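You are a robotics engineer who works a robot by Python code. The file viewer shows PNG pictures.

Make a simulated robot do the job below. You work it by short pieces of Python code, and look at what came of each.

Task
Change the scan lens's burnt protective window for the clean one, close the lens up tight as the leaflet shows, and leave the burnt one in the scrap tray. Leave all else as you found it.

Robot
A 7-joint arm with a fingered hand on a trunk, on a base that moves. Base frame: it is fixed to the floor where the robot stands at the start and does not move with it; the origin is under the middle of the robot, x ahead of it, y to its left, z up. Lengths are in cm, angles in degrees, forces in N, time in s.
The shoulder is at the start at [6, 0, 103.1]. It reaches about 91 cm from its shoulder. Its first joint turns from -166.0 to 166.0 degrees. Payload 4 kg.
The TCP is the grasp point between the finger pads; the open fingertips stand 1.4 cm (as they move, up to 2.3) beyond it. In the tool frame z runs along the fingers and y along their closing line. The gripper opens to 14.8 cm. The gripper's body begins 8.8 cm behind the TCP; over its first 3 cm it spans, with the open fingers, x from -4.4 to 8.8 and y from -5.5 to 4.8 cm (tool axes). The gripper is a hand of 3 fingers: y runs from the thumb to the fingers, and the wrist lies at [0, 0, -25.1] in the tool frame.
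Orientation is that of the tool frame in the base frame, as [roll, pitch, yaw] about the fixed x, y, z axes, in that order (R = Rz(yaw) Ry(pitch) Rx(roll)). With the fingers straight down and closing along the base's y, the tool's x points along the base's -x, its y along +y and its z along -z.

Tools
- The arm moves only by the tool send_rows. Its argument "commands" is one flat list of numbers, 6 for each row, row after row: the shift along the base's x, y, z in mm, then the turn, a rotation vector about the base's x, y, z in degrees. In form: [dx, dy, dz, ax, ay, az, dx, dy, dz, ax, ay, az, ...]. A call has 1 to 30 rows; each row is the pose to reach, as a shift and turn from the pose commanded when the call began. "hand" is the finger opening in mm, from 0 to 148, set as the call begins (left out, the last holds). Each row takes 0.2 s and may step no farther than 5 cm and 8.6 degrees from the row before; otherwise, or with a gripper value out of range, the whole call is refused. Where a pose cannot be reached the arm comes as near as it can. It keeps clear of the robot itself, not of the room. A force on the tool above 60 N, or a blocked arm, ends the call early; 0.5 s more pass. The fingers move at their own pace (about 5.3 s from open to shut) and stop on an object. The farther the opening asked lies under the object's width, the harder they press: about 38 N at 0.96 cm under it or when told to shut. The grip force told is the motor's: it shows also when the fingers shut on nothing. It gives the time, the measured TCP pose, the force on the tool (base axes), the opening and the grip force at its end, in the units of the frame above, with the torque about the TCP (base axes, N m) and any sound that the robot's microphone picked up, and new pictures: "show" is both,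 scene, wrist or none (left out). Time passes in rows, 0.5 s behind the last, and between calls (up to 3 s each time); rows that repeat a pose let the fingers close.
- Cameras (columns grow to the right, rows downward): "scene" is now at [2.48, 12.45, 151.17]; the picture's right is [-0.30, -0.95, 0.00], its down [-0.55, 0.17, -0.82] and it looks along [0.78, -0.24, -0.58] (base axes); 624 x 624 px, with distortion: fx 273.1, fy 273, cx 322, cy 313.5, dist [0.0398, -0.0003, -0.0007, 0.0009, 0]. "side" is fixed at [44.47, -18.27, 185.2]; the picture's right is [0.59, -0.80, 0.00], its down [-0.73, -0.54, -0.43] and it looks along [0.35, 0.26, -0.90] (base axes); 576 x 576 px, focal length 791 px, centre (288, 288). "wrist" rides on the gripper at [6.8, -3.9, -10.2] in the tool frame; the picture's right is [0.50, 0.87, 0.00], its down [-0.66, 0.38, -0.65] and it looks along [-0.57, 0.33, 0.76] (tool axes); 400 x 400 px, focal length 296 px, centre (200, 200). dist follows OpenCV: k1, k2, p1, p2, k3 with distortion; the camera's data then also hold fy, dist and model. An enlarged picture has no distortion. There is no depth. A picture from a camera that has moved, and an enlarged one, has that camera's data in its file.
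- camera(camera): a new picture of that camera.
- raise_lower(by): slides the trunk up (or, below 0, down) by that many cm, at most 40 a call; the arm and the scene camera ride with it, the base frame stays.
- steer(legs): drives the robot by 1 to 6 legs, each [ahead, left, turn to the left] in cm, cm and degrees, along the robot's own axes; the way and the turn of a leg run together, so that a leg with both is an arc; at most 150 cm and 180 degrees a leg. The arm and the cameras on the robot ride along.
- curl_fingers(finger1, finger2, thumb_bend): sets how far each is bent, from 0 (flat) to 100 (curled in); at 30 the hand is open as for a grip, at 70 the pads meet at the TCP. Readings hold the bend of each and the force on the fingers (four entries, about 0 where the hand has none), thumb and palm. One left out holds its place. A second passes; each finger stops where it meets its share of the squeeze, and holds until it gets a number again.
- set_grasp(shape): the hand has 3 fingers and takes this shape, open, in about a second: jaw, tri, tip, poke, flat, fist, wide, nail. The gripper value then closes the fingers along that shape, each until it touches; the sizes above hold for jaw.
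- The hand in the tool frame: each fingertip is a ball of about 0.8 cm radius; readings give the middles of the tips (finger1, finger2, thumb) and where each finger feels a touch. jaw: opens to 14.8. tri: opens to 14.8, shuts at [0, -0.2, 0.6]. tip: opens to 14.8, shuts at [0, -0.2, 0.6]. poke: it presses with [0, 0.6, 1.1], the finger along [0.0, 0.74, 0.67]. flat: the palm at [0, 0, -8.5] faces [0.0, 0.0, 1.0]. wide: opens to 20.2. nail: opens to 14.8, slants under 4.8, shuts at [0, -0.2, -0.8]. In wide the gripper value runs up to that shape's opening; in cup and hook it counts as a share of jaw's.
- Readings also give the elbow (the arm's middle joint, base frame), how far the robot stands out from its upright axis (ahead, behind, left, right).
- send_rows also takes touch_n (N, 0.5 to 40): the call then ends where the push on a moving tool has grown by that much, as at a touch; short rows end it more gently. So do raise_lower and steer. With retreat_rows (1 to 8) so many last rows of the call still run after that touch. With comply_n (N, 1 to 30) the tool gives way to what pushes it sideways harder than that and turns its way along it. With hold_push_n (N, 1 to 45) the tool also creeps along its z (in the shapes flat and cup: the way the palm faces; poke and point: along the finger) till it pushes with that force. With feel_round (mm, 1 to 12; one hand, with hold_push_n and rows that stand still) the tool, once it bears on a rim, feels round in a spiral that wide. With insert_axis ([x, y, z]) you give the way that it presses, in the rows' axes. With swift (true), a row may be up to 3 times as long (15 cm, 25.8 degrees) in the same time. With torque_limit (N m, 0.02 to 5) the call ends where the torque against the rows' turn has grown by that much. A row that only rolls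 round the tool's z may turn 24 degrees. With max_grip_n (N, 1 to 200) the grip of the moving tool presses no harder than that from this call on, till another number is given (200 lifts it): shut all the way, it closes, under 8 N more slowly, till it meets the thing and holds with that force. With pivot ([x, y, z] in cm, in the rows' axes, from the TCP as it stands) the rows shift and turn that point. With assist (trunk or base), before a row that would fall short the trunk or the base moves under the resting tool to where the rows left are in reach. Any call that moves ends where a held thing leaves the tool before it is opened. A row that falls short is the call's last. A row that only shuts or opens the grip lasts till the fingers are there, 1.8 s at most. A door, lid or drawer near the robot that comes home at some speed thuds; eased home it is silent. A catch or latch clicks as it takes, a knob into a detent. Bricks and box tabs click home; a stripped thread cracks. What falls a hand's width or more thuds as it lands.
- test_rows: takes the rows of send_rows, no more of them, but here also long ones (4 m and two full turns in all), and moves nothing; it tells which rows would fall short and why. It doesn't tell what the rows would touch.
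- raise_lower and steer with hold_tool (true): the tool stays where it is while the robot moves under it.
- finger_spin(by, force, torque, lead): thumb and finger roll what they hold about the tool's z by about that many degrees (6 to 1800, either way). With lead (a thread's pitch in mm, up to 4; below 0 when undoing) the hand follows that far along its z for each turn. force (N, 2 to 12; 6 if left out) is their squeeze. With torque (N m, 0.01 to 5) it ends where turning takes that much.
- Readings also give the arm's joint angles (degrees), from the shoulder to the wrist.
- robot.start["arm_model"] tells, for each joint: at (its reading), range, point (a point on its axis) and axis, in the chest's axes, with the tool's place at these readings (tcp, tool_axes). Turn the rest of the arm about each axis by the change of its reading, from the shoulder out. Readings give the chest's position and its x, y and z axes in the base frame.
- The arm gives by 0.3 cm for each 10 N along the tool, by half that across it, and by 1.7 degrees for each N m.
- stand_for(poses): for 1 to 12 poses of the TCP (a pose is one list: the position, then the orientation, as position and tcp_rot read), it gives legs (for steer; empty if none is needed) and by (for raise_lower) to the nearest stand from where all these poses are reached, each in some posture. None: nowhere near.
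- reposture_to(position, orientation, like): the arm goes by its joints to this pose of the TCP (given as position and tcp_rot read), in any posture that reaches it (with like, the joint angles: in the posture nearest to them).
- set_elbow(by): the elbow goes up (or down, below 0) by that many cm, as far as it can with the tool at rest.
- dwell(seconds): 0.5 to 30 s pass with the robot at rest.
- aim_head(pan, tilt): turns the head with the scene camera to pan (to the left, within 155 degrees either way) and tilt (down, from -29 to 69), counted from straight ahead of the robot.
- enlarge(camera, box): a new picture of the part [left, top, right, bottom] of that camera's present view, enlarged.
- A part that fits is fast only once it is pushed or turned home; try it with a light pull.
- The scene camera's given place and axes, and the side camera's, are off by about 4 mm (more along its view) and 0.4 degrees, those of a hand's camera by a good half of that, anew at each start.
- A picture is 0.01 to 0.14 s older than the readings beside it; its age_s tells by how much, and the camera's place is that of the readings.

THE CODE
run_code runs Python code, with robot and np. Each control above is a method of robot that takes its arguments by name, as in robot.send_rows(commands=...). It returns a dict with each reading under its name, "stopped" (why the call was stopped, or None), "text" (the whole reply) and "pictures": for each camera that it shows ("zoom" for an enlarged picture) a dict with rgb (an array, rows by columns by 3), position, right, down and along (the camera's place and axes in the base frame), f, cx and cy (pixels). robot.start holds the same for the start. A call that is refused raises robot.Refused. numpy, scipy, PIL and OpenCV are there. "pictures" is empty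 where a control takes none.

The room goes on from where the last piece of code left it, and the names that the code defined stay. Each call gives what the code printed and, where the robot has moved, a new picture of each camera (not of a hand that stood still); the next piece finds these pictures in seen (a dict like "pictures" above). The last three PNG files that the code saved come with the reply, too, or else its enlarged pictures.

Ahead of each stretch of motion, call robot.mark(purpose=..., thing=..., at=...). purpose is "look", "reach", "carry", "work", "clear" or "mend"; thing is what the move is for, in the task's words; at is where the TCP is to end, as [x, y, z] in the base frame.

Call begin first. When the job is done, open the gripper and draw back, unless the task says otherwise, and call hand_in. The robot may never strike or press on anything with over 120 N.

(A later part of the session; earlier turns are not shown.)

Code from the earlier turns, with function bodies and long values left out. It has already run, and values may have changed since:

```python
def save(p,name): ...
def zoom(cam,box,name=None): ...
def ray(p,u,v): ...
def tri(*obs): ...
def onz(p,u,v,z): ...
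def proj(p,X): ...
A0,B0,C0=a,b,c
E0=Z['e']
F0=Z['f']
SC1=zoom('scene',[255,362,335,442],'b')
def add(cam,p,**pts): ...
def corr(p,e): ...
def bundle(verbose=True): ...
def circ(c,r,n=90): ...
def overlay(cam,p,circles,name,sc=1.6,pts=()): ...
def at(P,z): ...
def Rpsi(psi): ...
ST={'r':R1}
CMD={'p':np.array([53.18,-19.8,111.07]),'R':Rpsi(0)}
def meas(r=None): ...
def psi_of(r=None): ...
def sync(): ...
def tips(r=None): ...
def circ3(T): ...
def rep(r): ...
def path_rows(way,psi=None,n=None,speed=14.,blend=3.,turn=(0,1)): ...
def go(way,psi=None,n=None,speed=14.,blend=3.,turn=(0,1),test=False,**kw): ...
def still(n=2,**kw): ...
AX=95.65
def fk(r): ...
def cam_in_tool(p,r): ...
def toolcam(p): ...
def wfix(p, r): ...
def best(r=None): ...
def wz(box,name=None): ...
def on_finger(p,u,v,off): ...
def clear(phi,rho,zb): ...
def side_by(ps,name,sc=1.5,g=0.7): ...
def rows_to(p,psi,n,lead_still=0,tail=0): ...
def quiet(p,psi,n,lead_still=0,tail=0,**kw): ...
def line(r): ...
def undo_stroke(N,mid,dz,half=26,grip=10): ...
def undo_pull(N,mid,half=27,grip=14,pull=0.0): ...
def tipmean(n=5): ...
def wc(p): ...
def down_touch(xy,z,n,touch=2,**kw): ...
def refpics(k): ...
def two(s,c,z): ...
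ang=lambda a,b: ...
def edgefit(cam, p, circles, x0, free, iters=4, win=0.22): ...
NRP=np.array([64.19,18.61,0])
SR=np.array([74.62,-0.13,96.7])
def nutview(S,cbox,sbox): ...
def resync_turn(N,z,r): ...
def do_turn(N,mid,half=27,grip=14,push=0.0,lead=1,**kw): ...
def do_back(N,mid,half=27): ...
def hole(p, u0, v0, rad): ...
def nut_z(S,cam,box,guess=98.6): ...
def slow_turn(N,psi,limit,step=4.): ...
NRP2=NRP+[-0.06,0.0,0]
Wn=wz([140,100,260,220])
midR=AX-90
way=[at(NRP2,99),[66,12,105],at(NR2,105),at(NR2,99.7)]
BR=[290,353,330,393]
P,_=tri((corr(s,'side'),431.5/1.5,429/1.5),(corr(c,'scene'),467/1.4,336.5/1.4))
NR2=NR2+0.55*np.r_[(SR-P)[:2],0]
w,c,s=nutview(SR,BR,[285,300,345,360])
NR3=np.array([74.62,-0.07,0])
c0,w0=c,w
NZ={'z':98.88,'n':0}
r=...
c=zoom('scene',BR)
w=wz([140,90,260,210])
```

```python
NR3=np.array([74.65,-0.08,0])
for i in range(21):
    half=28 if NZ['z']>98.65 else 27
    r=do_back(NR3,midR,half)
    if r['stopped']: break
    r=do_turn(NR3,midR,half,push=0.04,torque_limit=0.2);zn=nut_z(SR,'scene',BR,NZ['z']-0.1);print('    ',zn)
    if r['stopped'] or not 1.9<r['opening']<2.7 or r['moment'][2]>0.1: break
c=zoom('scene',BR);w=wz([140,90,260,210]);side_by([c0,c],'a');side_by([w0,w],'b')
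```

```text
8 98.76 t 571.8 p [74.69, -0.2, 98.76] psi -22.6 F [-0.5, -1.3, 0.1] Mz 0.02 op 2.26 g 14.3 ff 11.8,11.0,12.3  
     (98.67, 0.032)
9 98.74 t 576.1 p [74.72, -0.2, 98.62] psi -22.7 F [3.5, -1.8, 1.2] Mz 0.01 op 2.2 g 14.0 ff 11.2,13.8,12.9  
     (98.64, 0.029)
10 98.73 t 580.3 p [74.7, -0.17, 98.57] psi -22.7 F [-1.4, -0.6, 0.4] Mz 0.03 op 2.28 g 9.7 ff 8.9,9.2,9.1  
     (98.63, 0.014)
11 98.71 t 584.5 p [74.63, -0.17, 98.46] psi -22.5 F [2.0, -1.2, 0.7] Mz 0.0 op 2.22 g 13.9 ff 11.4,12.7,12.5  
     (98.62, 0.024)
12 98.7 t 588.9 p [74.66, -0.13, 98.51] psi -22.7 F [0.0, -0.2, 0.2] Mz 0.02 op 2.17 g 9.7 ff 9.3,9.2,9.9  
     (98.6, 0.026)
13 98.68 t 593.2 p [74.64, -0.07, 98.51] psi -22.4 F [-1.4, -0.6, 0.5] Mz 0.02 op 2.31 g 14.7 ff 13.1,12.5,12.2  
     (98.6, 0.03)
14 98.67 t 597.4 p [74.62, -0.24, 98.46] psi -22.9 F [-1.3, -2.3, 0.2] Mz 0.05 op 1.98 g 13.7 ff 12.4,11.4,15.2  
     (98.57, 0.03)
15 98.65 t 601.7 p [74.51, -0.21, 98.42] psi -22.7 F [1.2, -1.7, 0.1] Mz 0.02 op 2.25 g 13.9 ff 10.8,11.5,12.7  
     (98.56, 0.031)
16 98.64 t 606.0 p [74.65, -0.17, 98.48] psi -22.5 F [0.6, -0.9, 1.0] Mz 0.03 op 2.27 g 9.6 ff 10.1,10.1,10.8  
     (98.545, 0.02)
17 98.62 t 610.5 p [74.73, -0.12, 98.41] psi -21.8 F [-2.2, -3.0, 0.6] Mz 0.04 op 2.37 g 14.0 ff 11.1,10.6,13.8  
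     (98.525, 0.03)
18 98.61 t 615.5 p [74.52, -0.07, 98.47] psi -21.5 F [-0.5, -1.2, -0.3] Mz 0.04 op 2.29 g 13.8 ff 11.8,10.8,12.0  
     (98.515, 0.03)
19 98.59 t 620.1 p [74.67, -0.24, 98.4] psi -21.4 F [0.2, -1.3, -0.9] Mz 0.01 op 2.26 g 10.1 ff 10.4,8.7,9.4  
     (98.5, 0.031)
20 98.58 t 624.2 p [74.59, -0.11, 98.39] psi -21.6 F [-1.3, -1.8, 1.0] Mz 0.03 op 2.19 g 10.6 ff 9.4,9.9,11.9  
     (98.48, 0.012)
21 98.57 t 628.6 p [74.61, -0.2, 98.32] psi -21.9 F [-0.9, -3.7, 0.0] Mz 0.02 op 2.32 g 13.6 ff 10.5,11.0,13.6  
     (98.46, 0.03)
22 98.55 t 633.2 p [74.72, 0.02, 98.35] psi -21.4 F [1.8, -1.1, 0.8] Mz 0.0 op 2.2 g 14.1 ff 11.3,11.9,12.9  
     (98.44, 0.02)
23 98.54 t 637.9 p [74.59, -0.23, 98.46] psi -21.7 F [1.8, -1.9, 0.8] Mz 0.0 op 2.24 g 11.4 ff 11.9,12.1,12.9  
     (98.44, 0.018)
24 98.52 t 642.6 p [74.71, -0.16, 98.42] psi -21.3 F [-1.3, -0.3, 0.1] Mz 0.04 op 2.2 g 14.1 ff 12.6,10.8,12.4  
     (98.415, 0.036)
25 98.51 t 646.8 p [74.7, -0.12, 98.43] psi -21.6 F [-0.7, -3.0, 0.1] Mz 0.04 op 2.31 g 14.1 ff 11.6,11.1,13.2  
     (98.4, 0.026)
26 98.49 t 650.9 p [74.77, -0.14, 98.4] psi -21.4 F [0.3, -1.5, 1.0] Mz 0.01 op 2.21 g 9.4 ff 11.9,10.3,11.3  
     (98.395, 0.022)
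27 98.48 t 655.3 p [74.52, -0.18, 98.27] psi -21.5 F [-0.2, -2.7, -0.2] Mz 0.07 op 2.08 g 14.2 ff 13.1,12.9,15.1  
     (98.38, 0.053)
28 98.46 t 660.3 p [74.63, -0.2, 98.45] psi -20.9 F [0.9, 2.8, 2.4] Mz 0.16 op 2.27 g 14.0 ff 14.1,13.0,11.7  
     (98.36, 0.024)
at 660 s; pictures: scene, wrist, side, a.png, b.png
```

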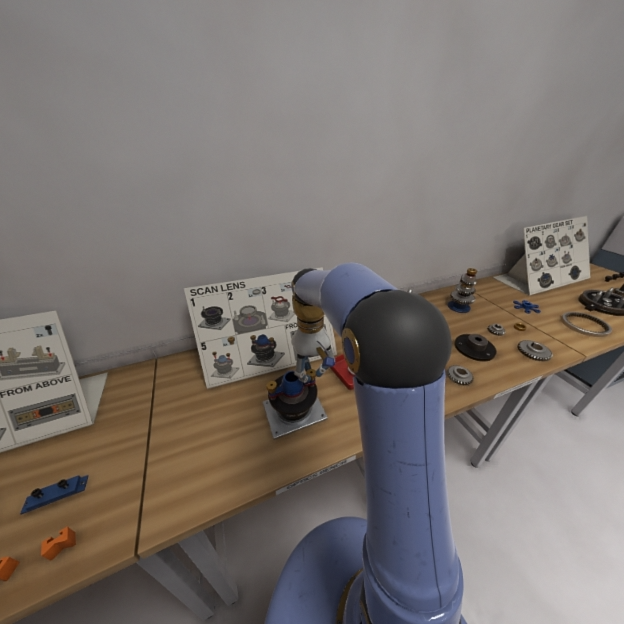

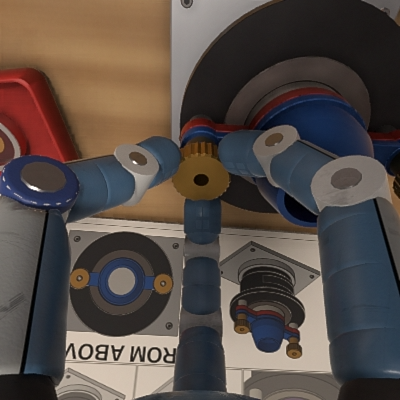

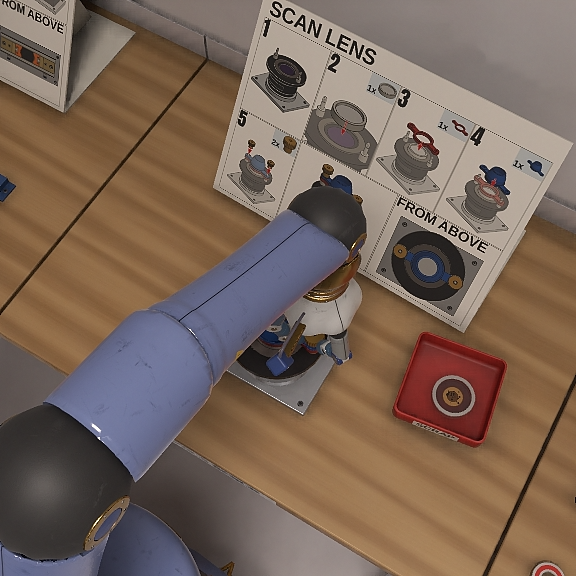

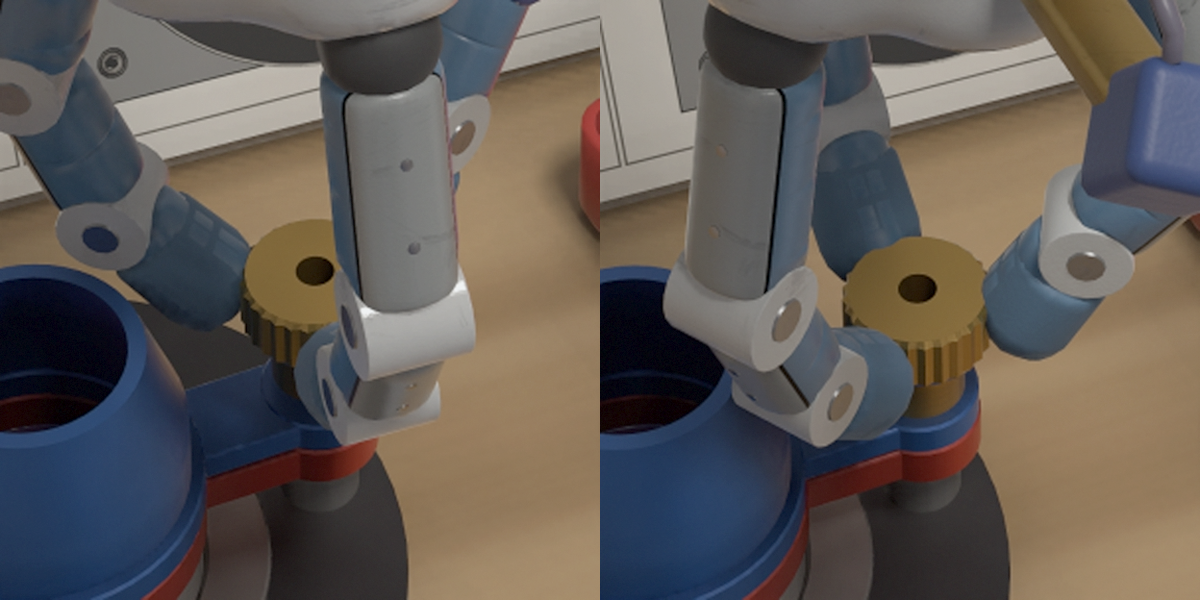

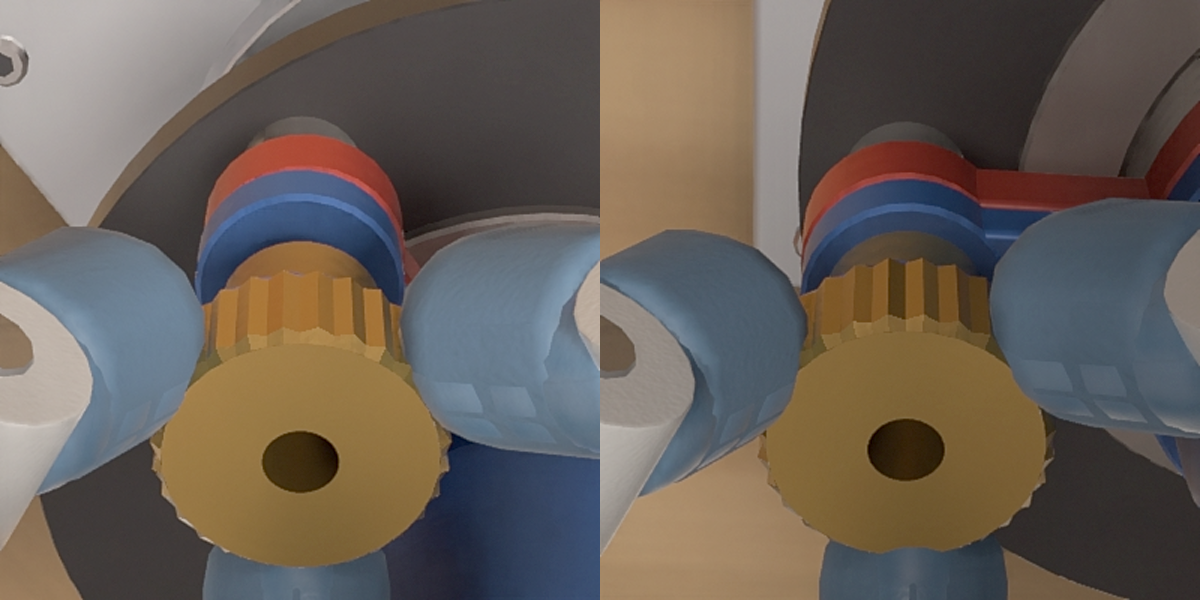

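```python
NZ['z']=98.48;NR3=np.array([74.64,-0.08,0])
r=do_back(NR3,midR,26)
r=robot.send_rows(commands=[0]*12,hand=10,max_grip_n=28);ST['r']=r;print(line(r))
CS=[zoom('scene',[301,362,321,382])];WS=[wz([160,115,240,195])]
r=slow_turn(NR3,midR-4,0.32,3.4)
CS.append(zoom('scene',[301,362,321,382]));WS.append(wz([160,115,240,195]))
for a_ in (-13,-22):
    if r['stopped'] or r['moment'][2]>0.3: break
    r=slow_turn(NR3,midR+a_,max(0.08,0.4-r['moment'][2]),3)
    CS.append(zoom('scene',[301,362,321,382]));WS.append(wz([160,115,240,195]))
side_by(CS,'a',1.1);side_by(WS,'b',1.1);print(r['text'])
```

```text
t 663.8 p [74.64, -0.22, 98.33] psi 31.5 F [-0.5, -1.7, -0.1] Mz -0.01 op 1.86 g 27.6 ff 26.1,25.9,28.1  {'mean force': [-0.13, -0.69, 0.19]}
t 666.2 p [74.72, -0.3, 98.29] psi 2.1 F [2.8, -1.1, 0.1] Mz 0.22 op 1.96 g 28.3 ff 27.5,26.4,28.9  
t 667.3 p [74.64, -0.16, 98.22] psi -7.3 F [2.3, -0.7, -0.3] Mz 0.27 op 1.94 g 27.9 ff 26.5,27.4,28.6  
t 669.1 p [74.66, -0.16, 98.27] psi -15.8 F [-2.2, -0.3, -4.9] Mz 0.37 op 1.94 g 28.2 ff 28.2,26.3,28.3  
time_s: 669.1
position: [74.66, -0.16, 98.27]
tcp_rot: [-179.9, 0.0, 164.2]
contact_force: [-2.2, -0.3, -4.9]
moment: [0.0, 0.01, 0.37]
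opening: 1.94
grasp_force: 28.2
shape: tip
bend: [65.0, 66.0, 65.0]
finger forces: [28.2, 26.3, 0.0, 0.0, 28.3, 0.1]
fingertips: [[1.62, 0.8, 0.61], [-1.45, 0.79, 0.45], [0.04, -1.69, 0.43]]
touch: [[1.17, 0.72, 0.65], [-1.13, 0.52, 0.52], [-0.03, -1.16, 0.55]]
joint angles: [2.9, 16.3, 3.2, 99.8, -1.2, 63.8, -73.5]
elbow: [43.98, -0.47, 134.67]
joints allow a turn about the tool's z of: [300.0, -110.0]
trunk travel left (down, up): [-46.6, 12.4]
robot x, y, heading: [25.34, 0.03, -0.1]
stands out: [55.6, 31.8, 31.6, 26.3]
chest position: [25.08, -0.09, 103.09]
chest axes: [[1.0, 0.0, -0.0005], [0.0, 1.0, 0.0], [0.0005, 0.0, 1.0]]
head pan, tilt: [-17.3, 35.3]
at 669 s; pictures: scene, wrist, side, a.png, b.png
```

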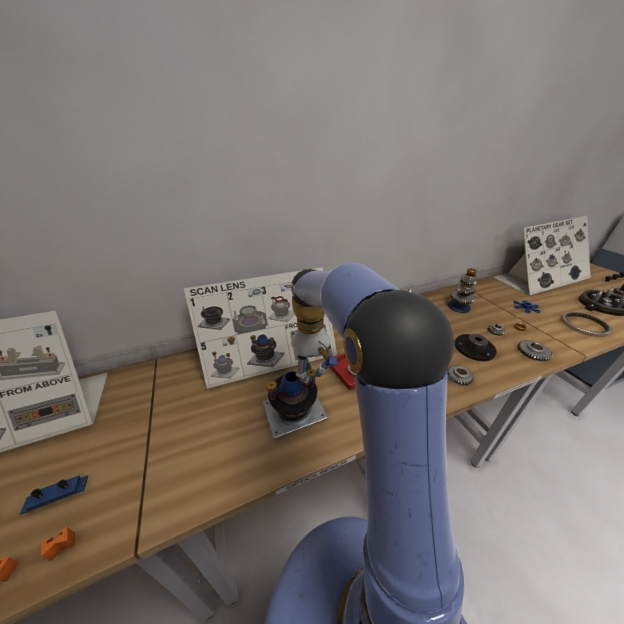

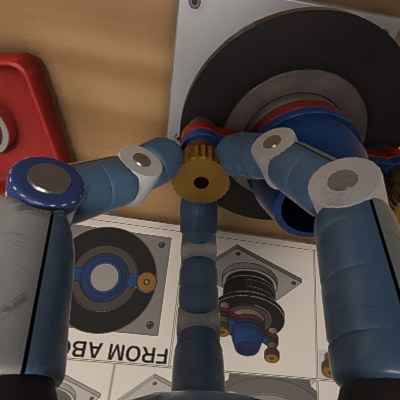

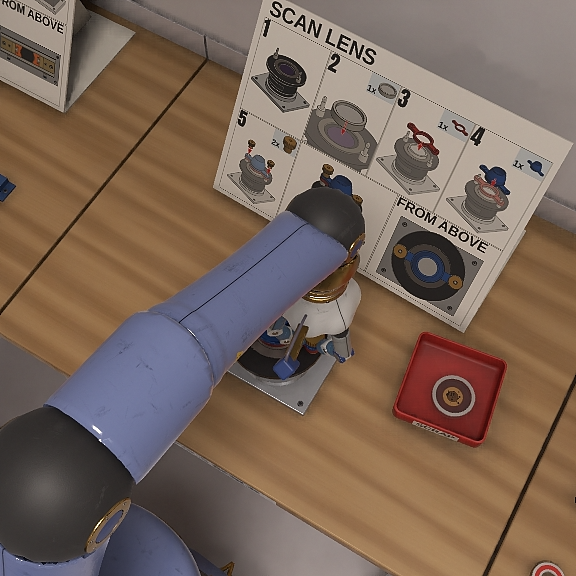

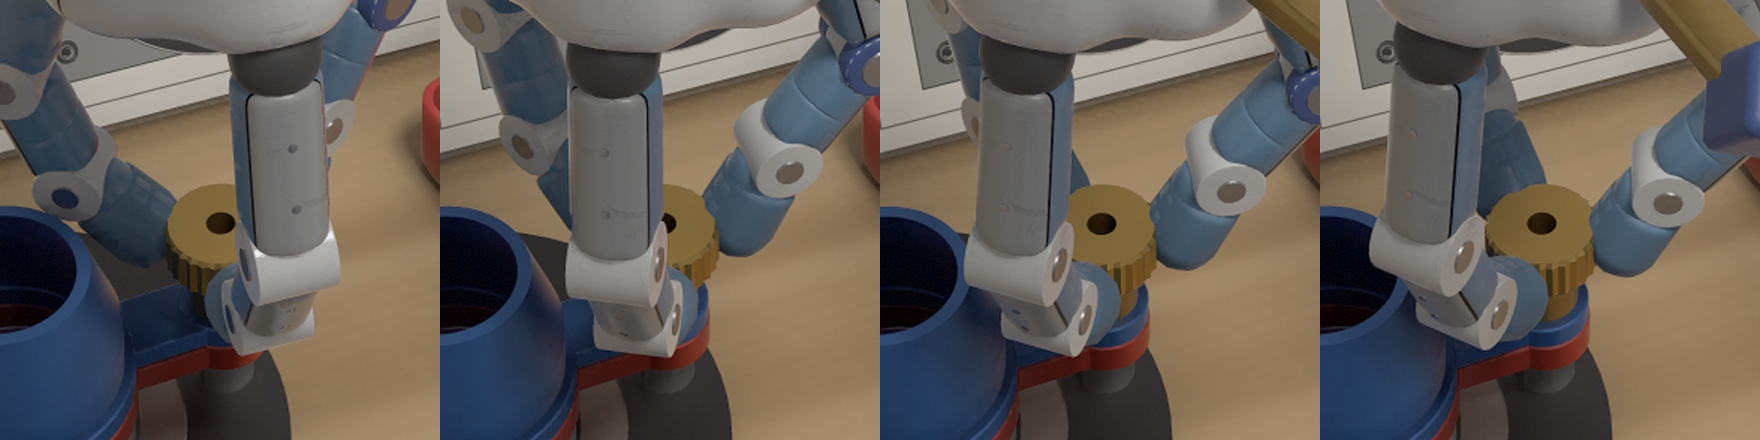

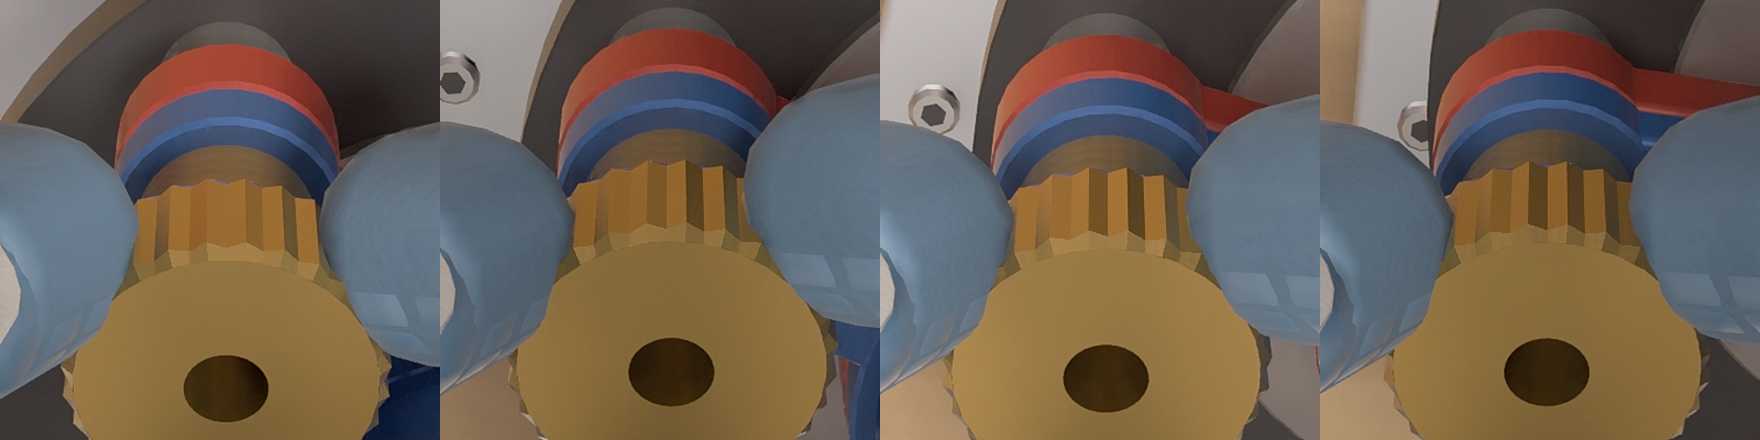

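```python
END=[58,-14,113]
robot.mark(purpose='clear',thing='right knurled nut of the scan lens',at=END)
r=robot.send_rows(commands=[0]*6,hand=36);ST['r']=r;print(line(r))
r=go([at(NR3,102.5)],psi=midR-10,n=4)
r=go([at(NR3,110),END],psi=0,blend=5,hand=100,max_grip_n=200)
a2=zoom('side',[205,270,355,420]);c2=zoom('scene',[255,362,335,442]);e2=zoom('side',[222,272,282,332]);f2=zoom('side',[280,305,340,365])
side_by([A0,a2],'a',1.8);side_by([SC1,c2],'b',1.8)
t2=zoom('side',[350,320,530,500]);side_by([B0,t2],'c',1.5)
print(hole(E0,171.5,200,40),hole(e2,171.5,200,40));print(hole(F0,328.5,274.5,40),hole(f2,328.5,274.5,40))
```

```text
t 672.1 p [74.66, -0.17, 98.07] psi -16.6 F [-0.8, -0.5, -0.3] Mz 0.0 op 3.61 g 0.1 ff 0.0,0.0,0.0  {'mean force': [-0.1, -0.1, 0.14]}
t 673.4 pos [74.43, -0.24, 102.46] rot [-0.2 -0.2 -4.7] F [0.4, -0.5, 0.8] M [0.03, 0.01, -0.01] open 3.61 grip 0.0 stopped None
   ff [0.0, 0.0, 0.1, 0.0, 0.1, 0.0] tips [[2.32, 1.24, 0.66], [-2.19, 1.32, 0.62], [0.0, -2.67, 0.59]] centre [ 74.39  -0.29 101.84] 2.62 q [4.3, 14.2, 4.9, 95.3, -1.5, 70.3, -84.3]
    {"joints allow a turn about the tool's z of": [270.0, -90.0]}
t 676.5 pos [57.8, -14.16, 112.86] rot [-0.1  0.  -0.4] F [-0.1, -0.4, 0.0] M [-0.02, -0.02, -0.01] open 9.76 grip 0.0 stopped None
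   ff [0.0, 0.1, 0.0, 0.0, 0.1, 0.0] tips [[4.99, 2.86, 0.7], [-4.99, 2.94, 0.61], [0.03, -5.77, 0.57]] centre [ 57.82 -14.16 112.23] 5.77 q [17.9, -10.1, -8.4, 104.7, -1.5, 85.3, -115.6]
    {"joints allow a turn about the tool's z of": [290.0, -60.0]}
(np.float64(171.3668993020937), np.float64(199.95064805583252)) (np.float64(171.41920199501246), np.float64(200.09501246882792))
(np.float64(328.481977818854), np.float64(275.0272643253235)) (np.float64(328.4474418604651), np.float64(275.1693023255814))
at 677 s; pictures: scene, wrist, side, a.png, b.png, c.png
```

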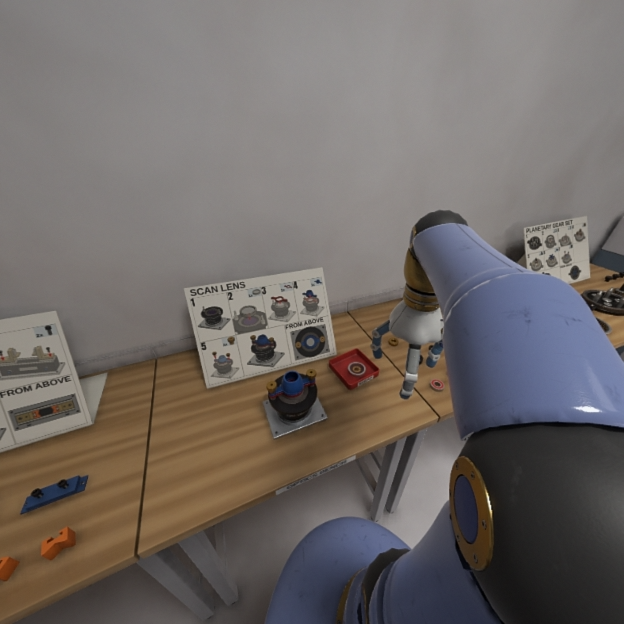

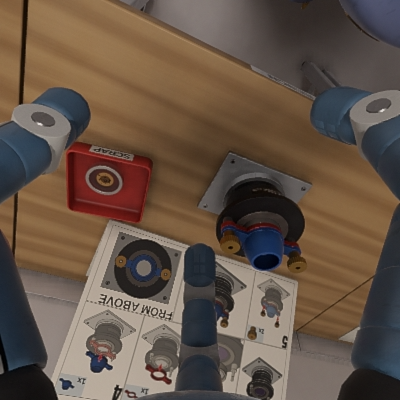

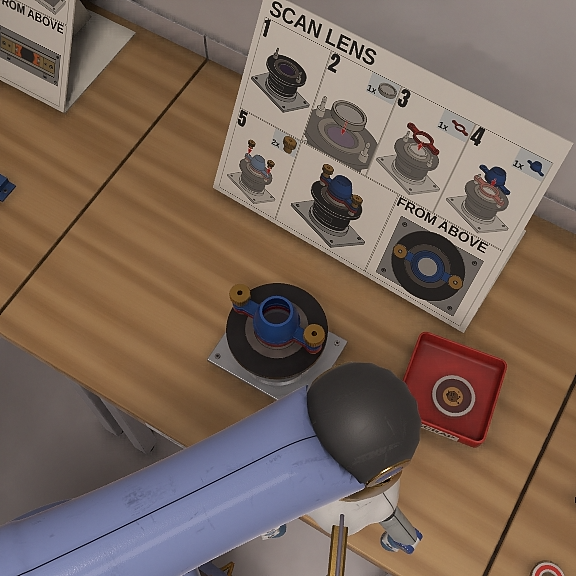

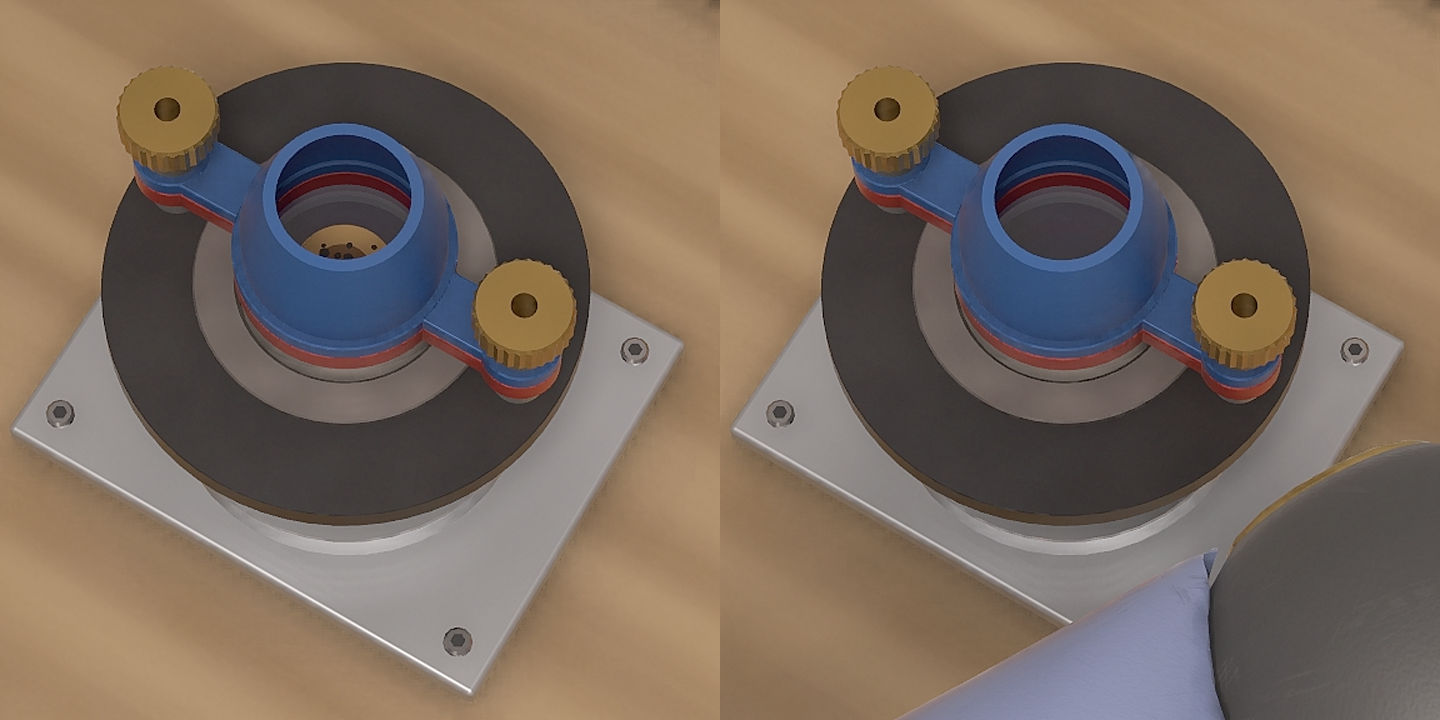

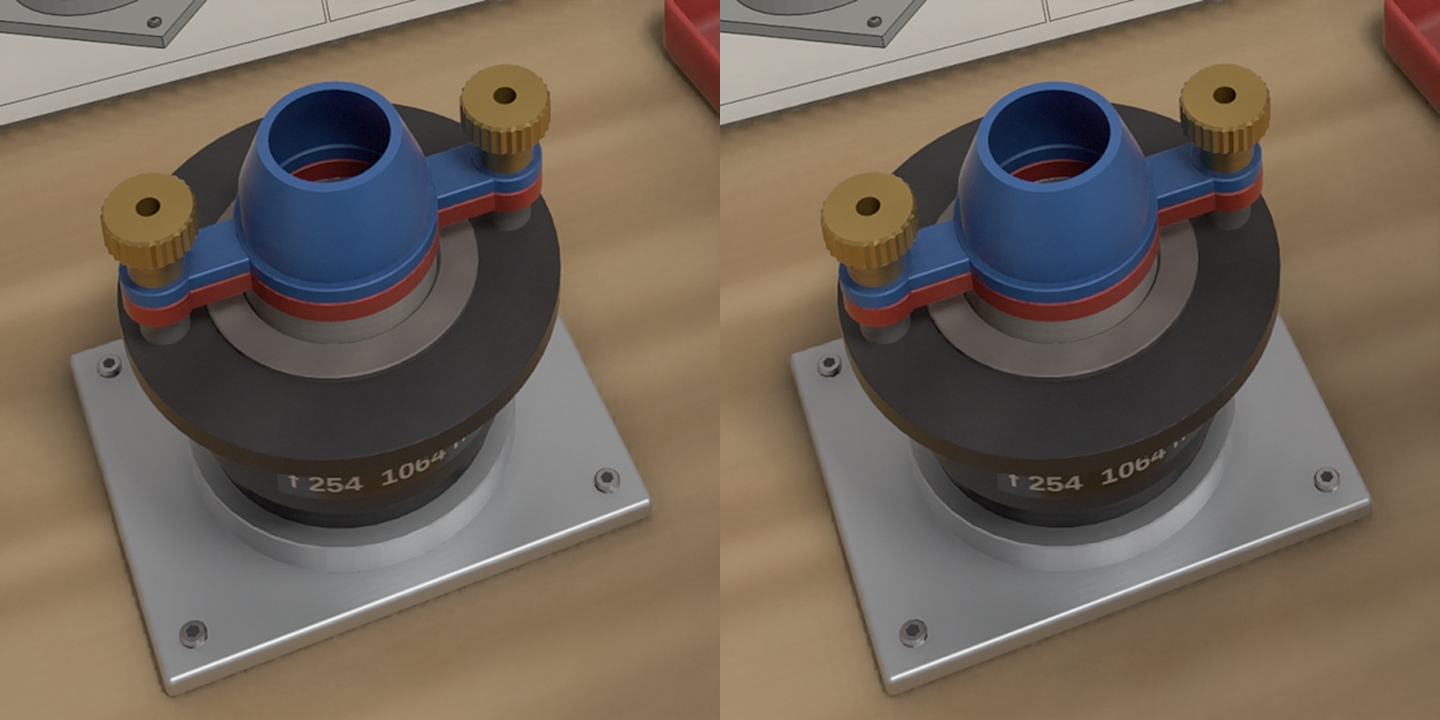

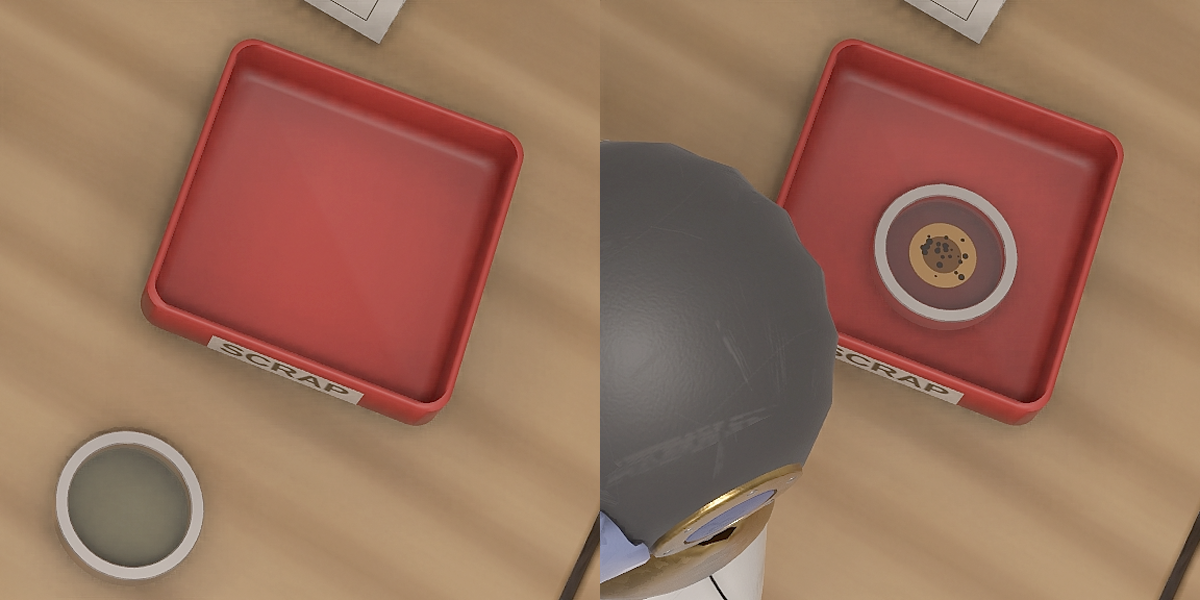

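Request:
hand_in()

```text
Handed in.
```

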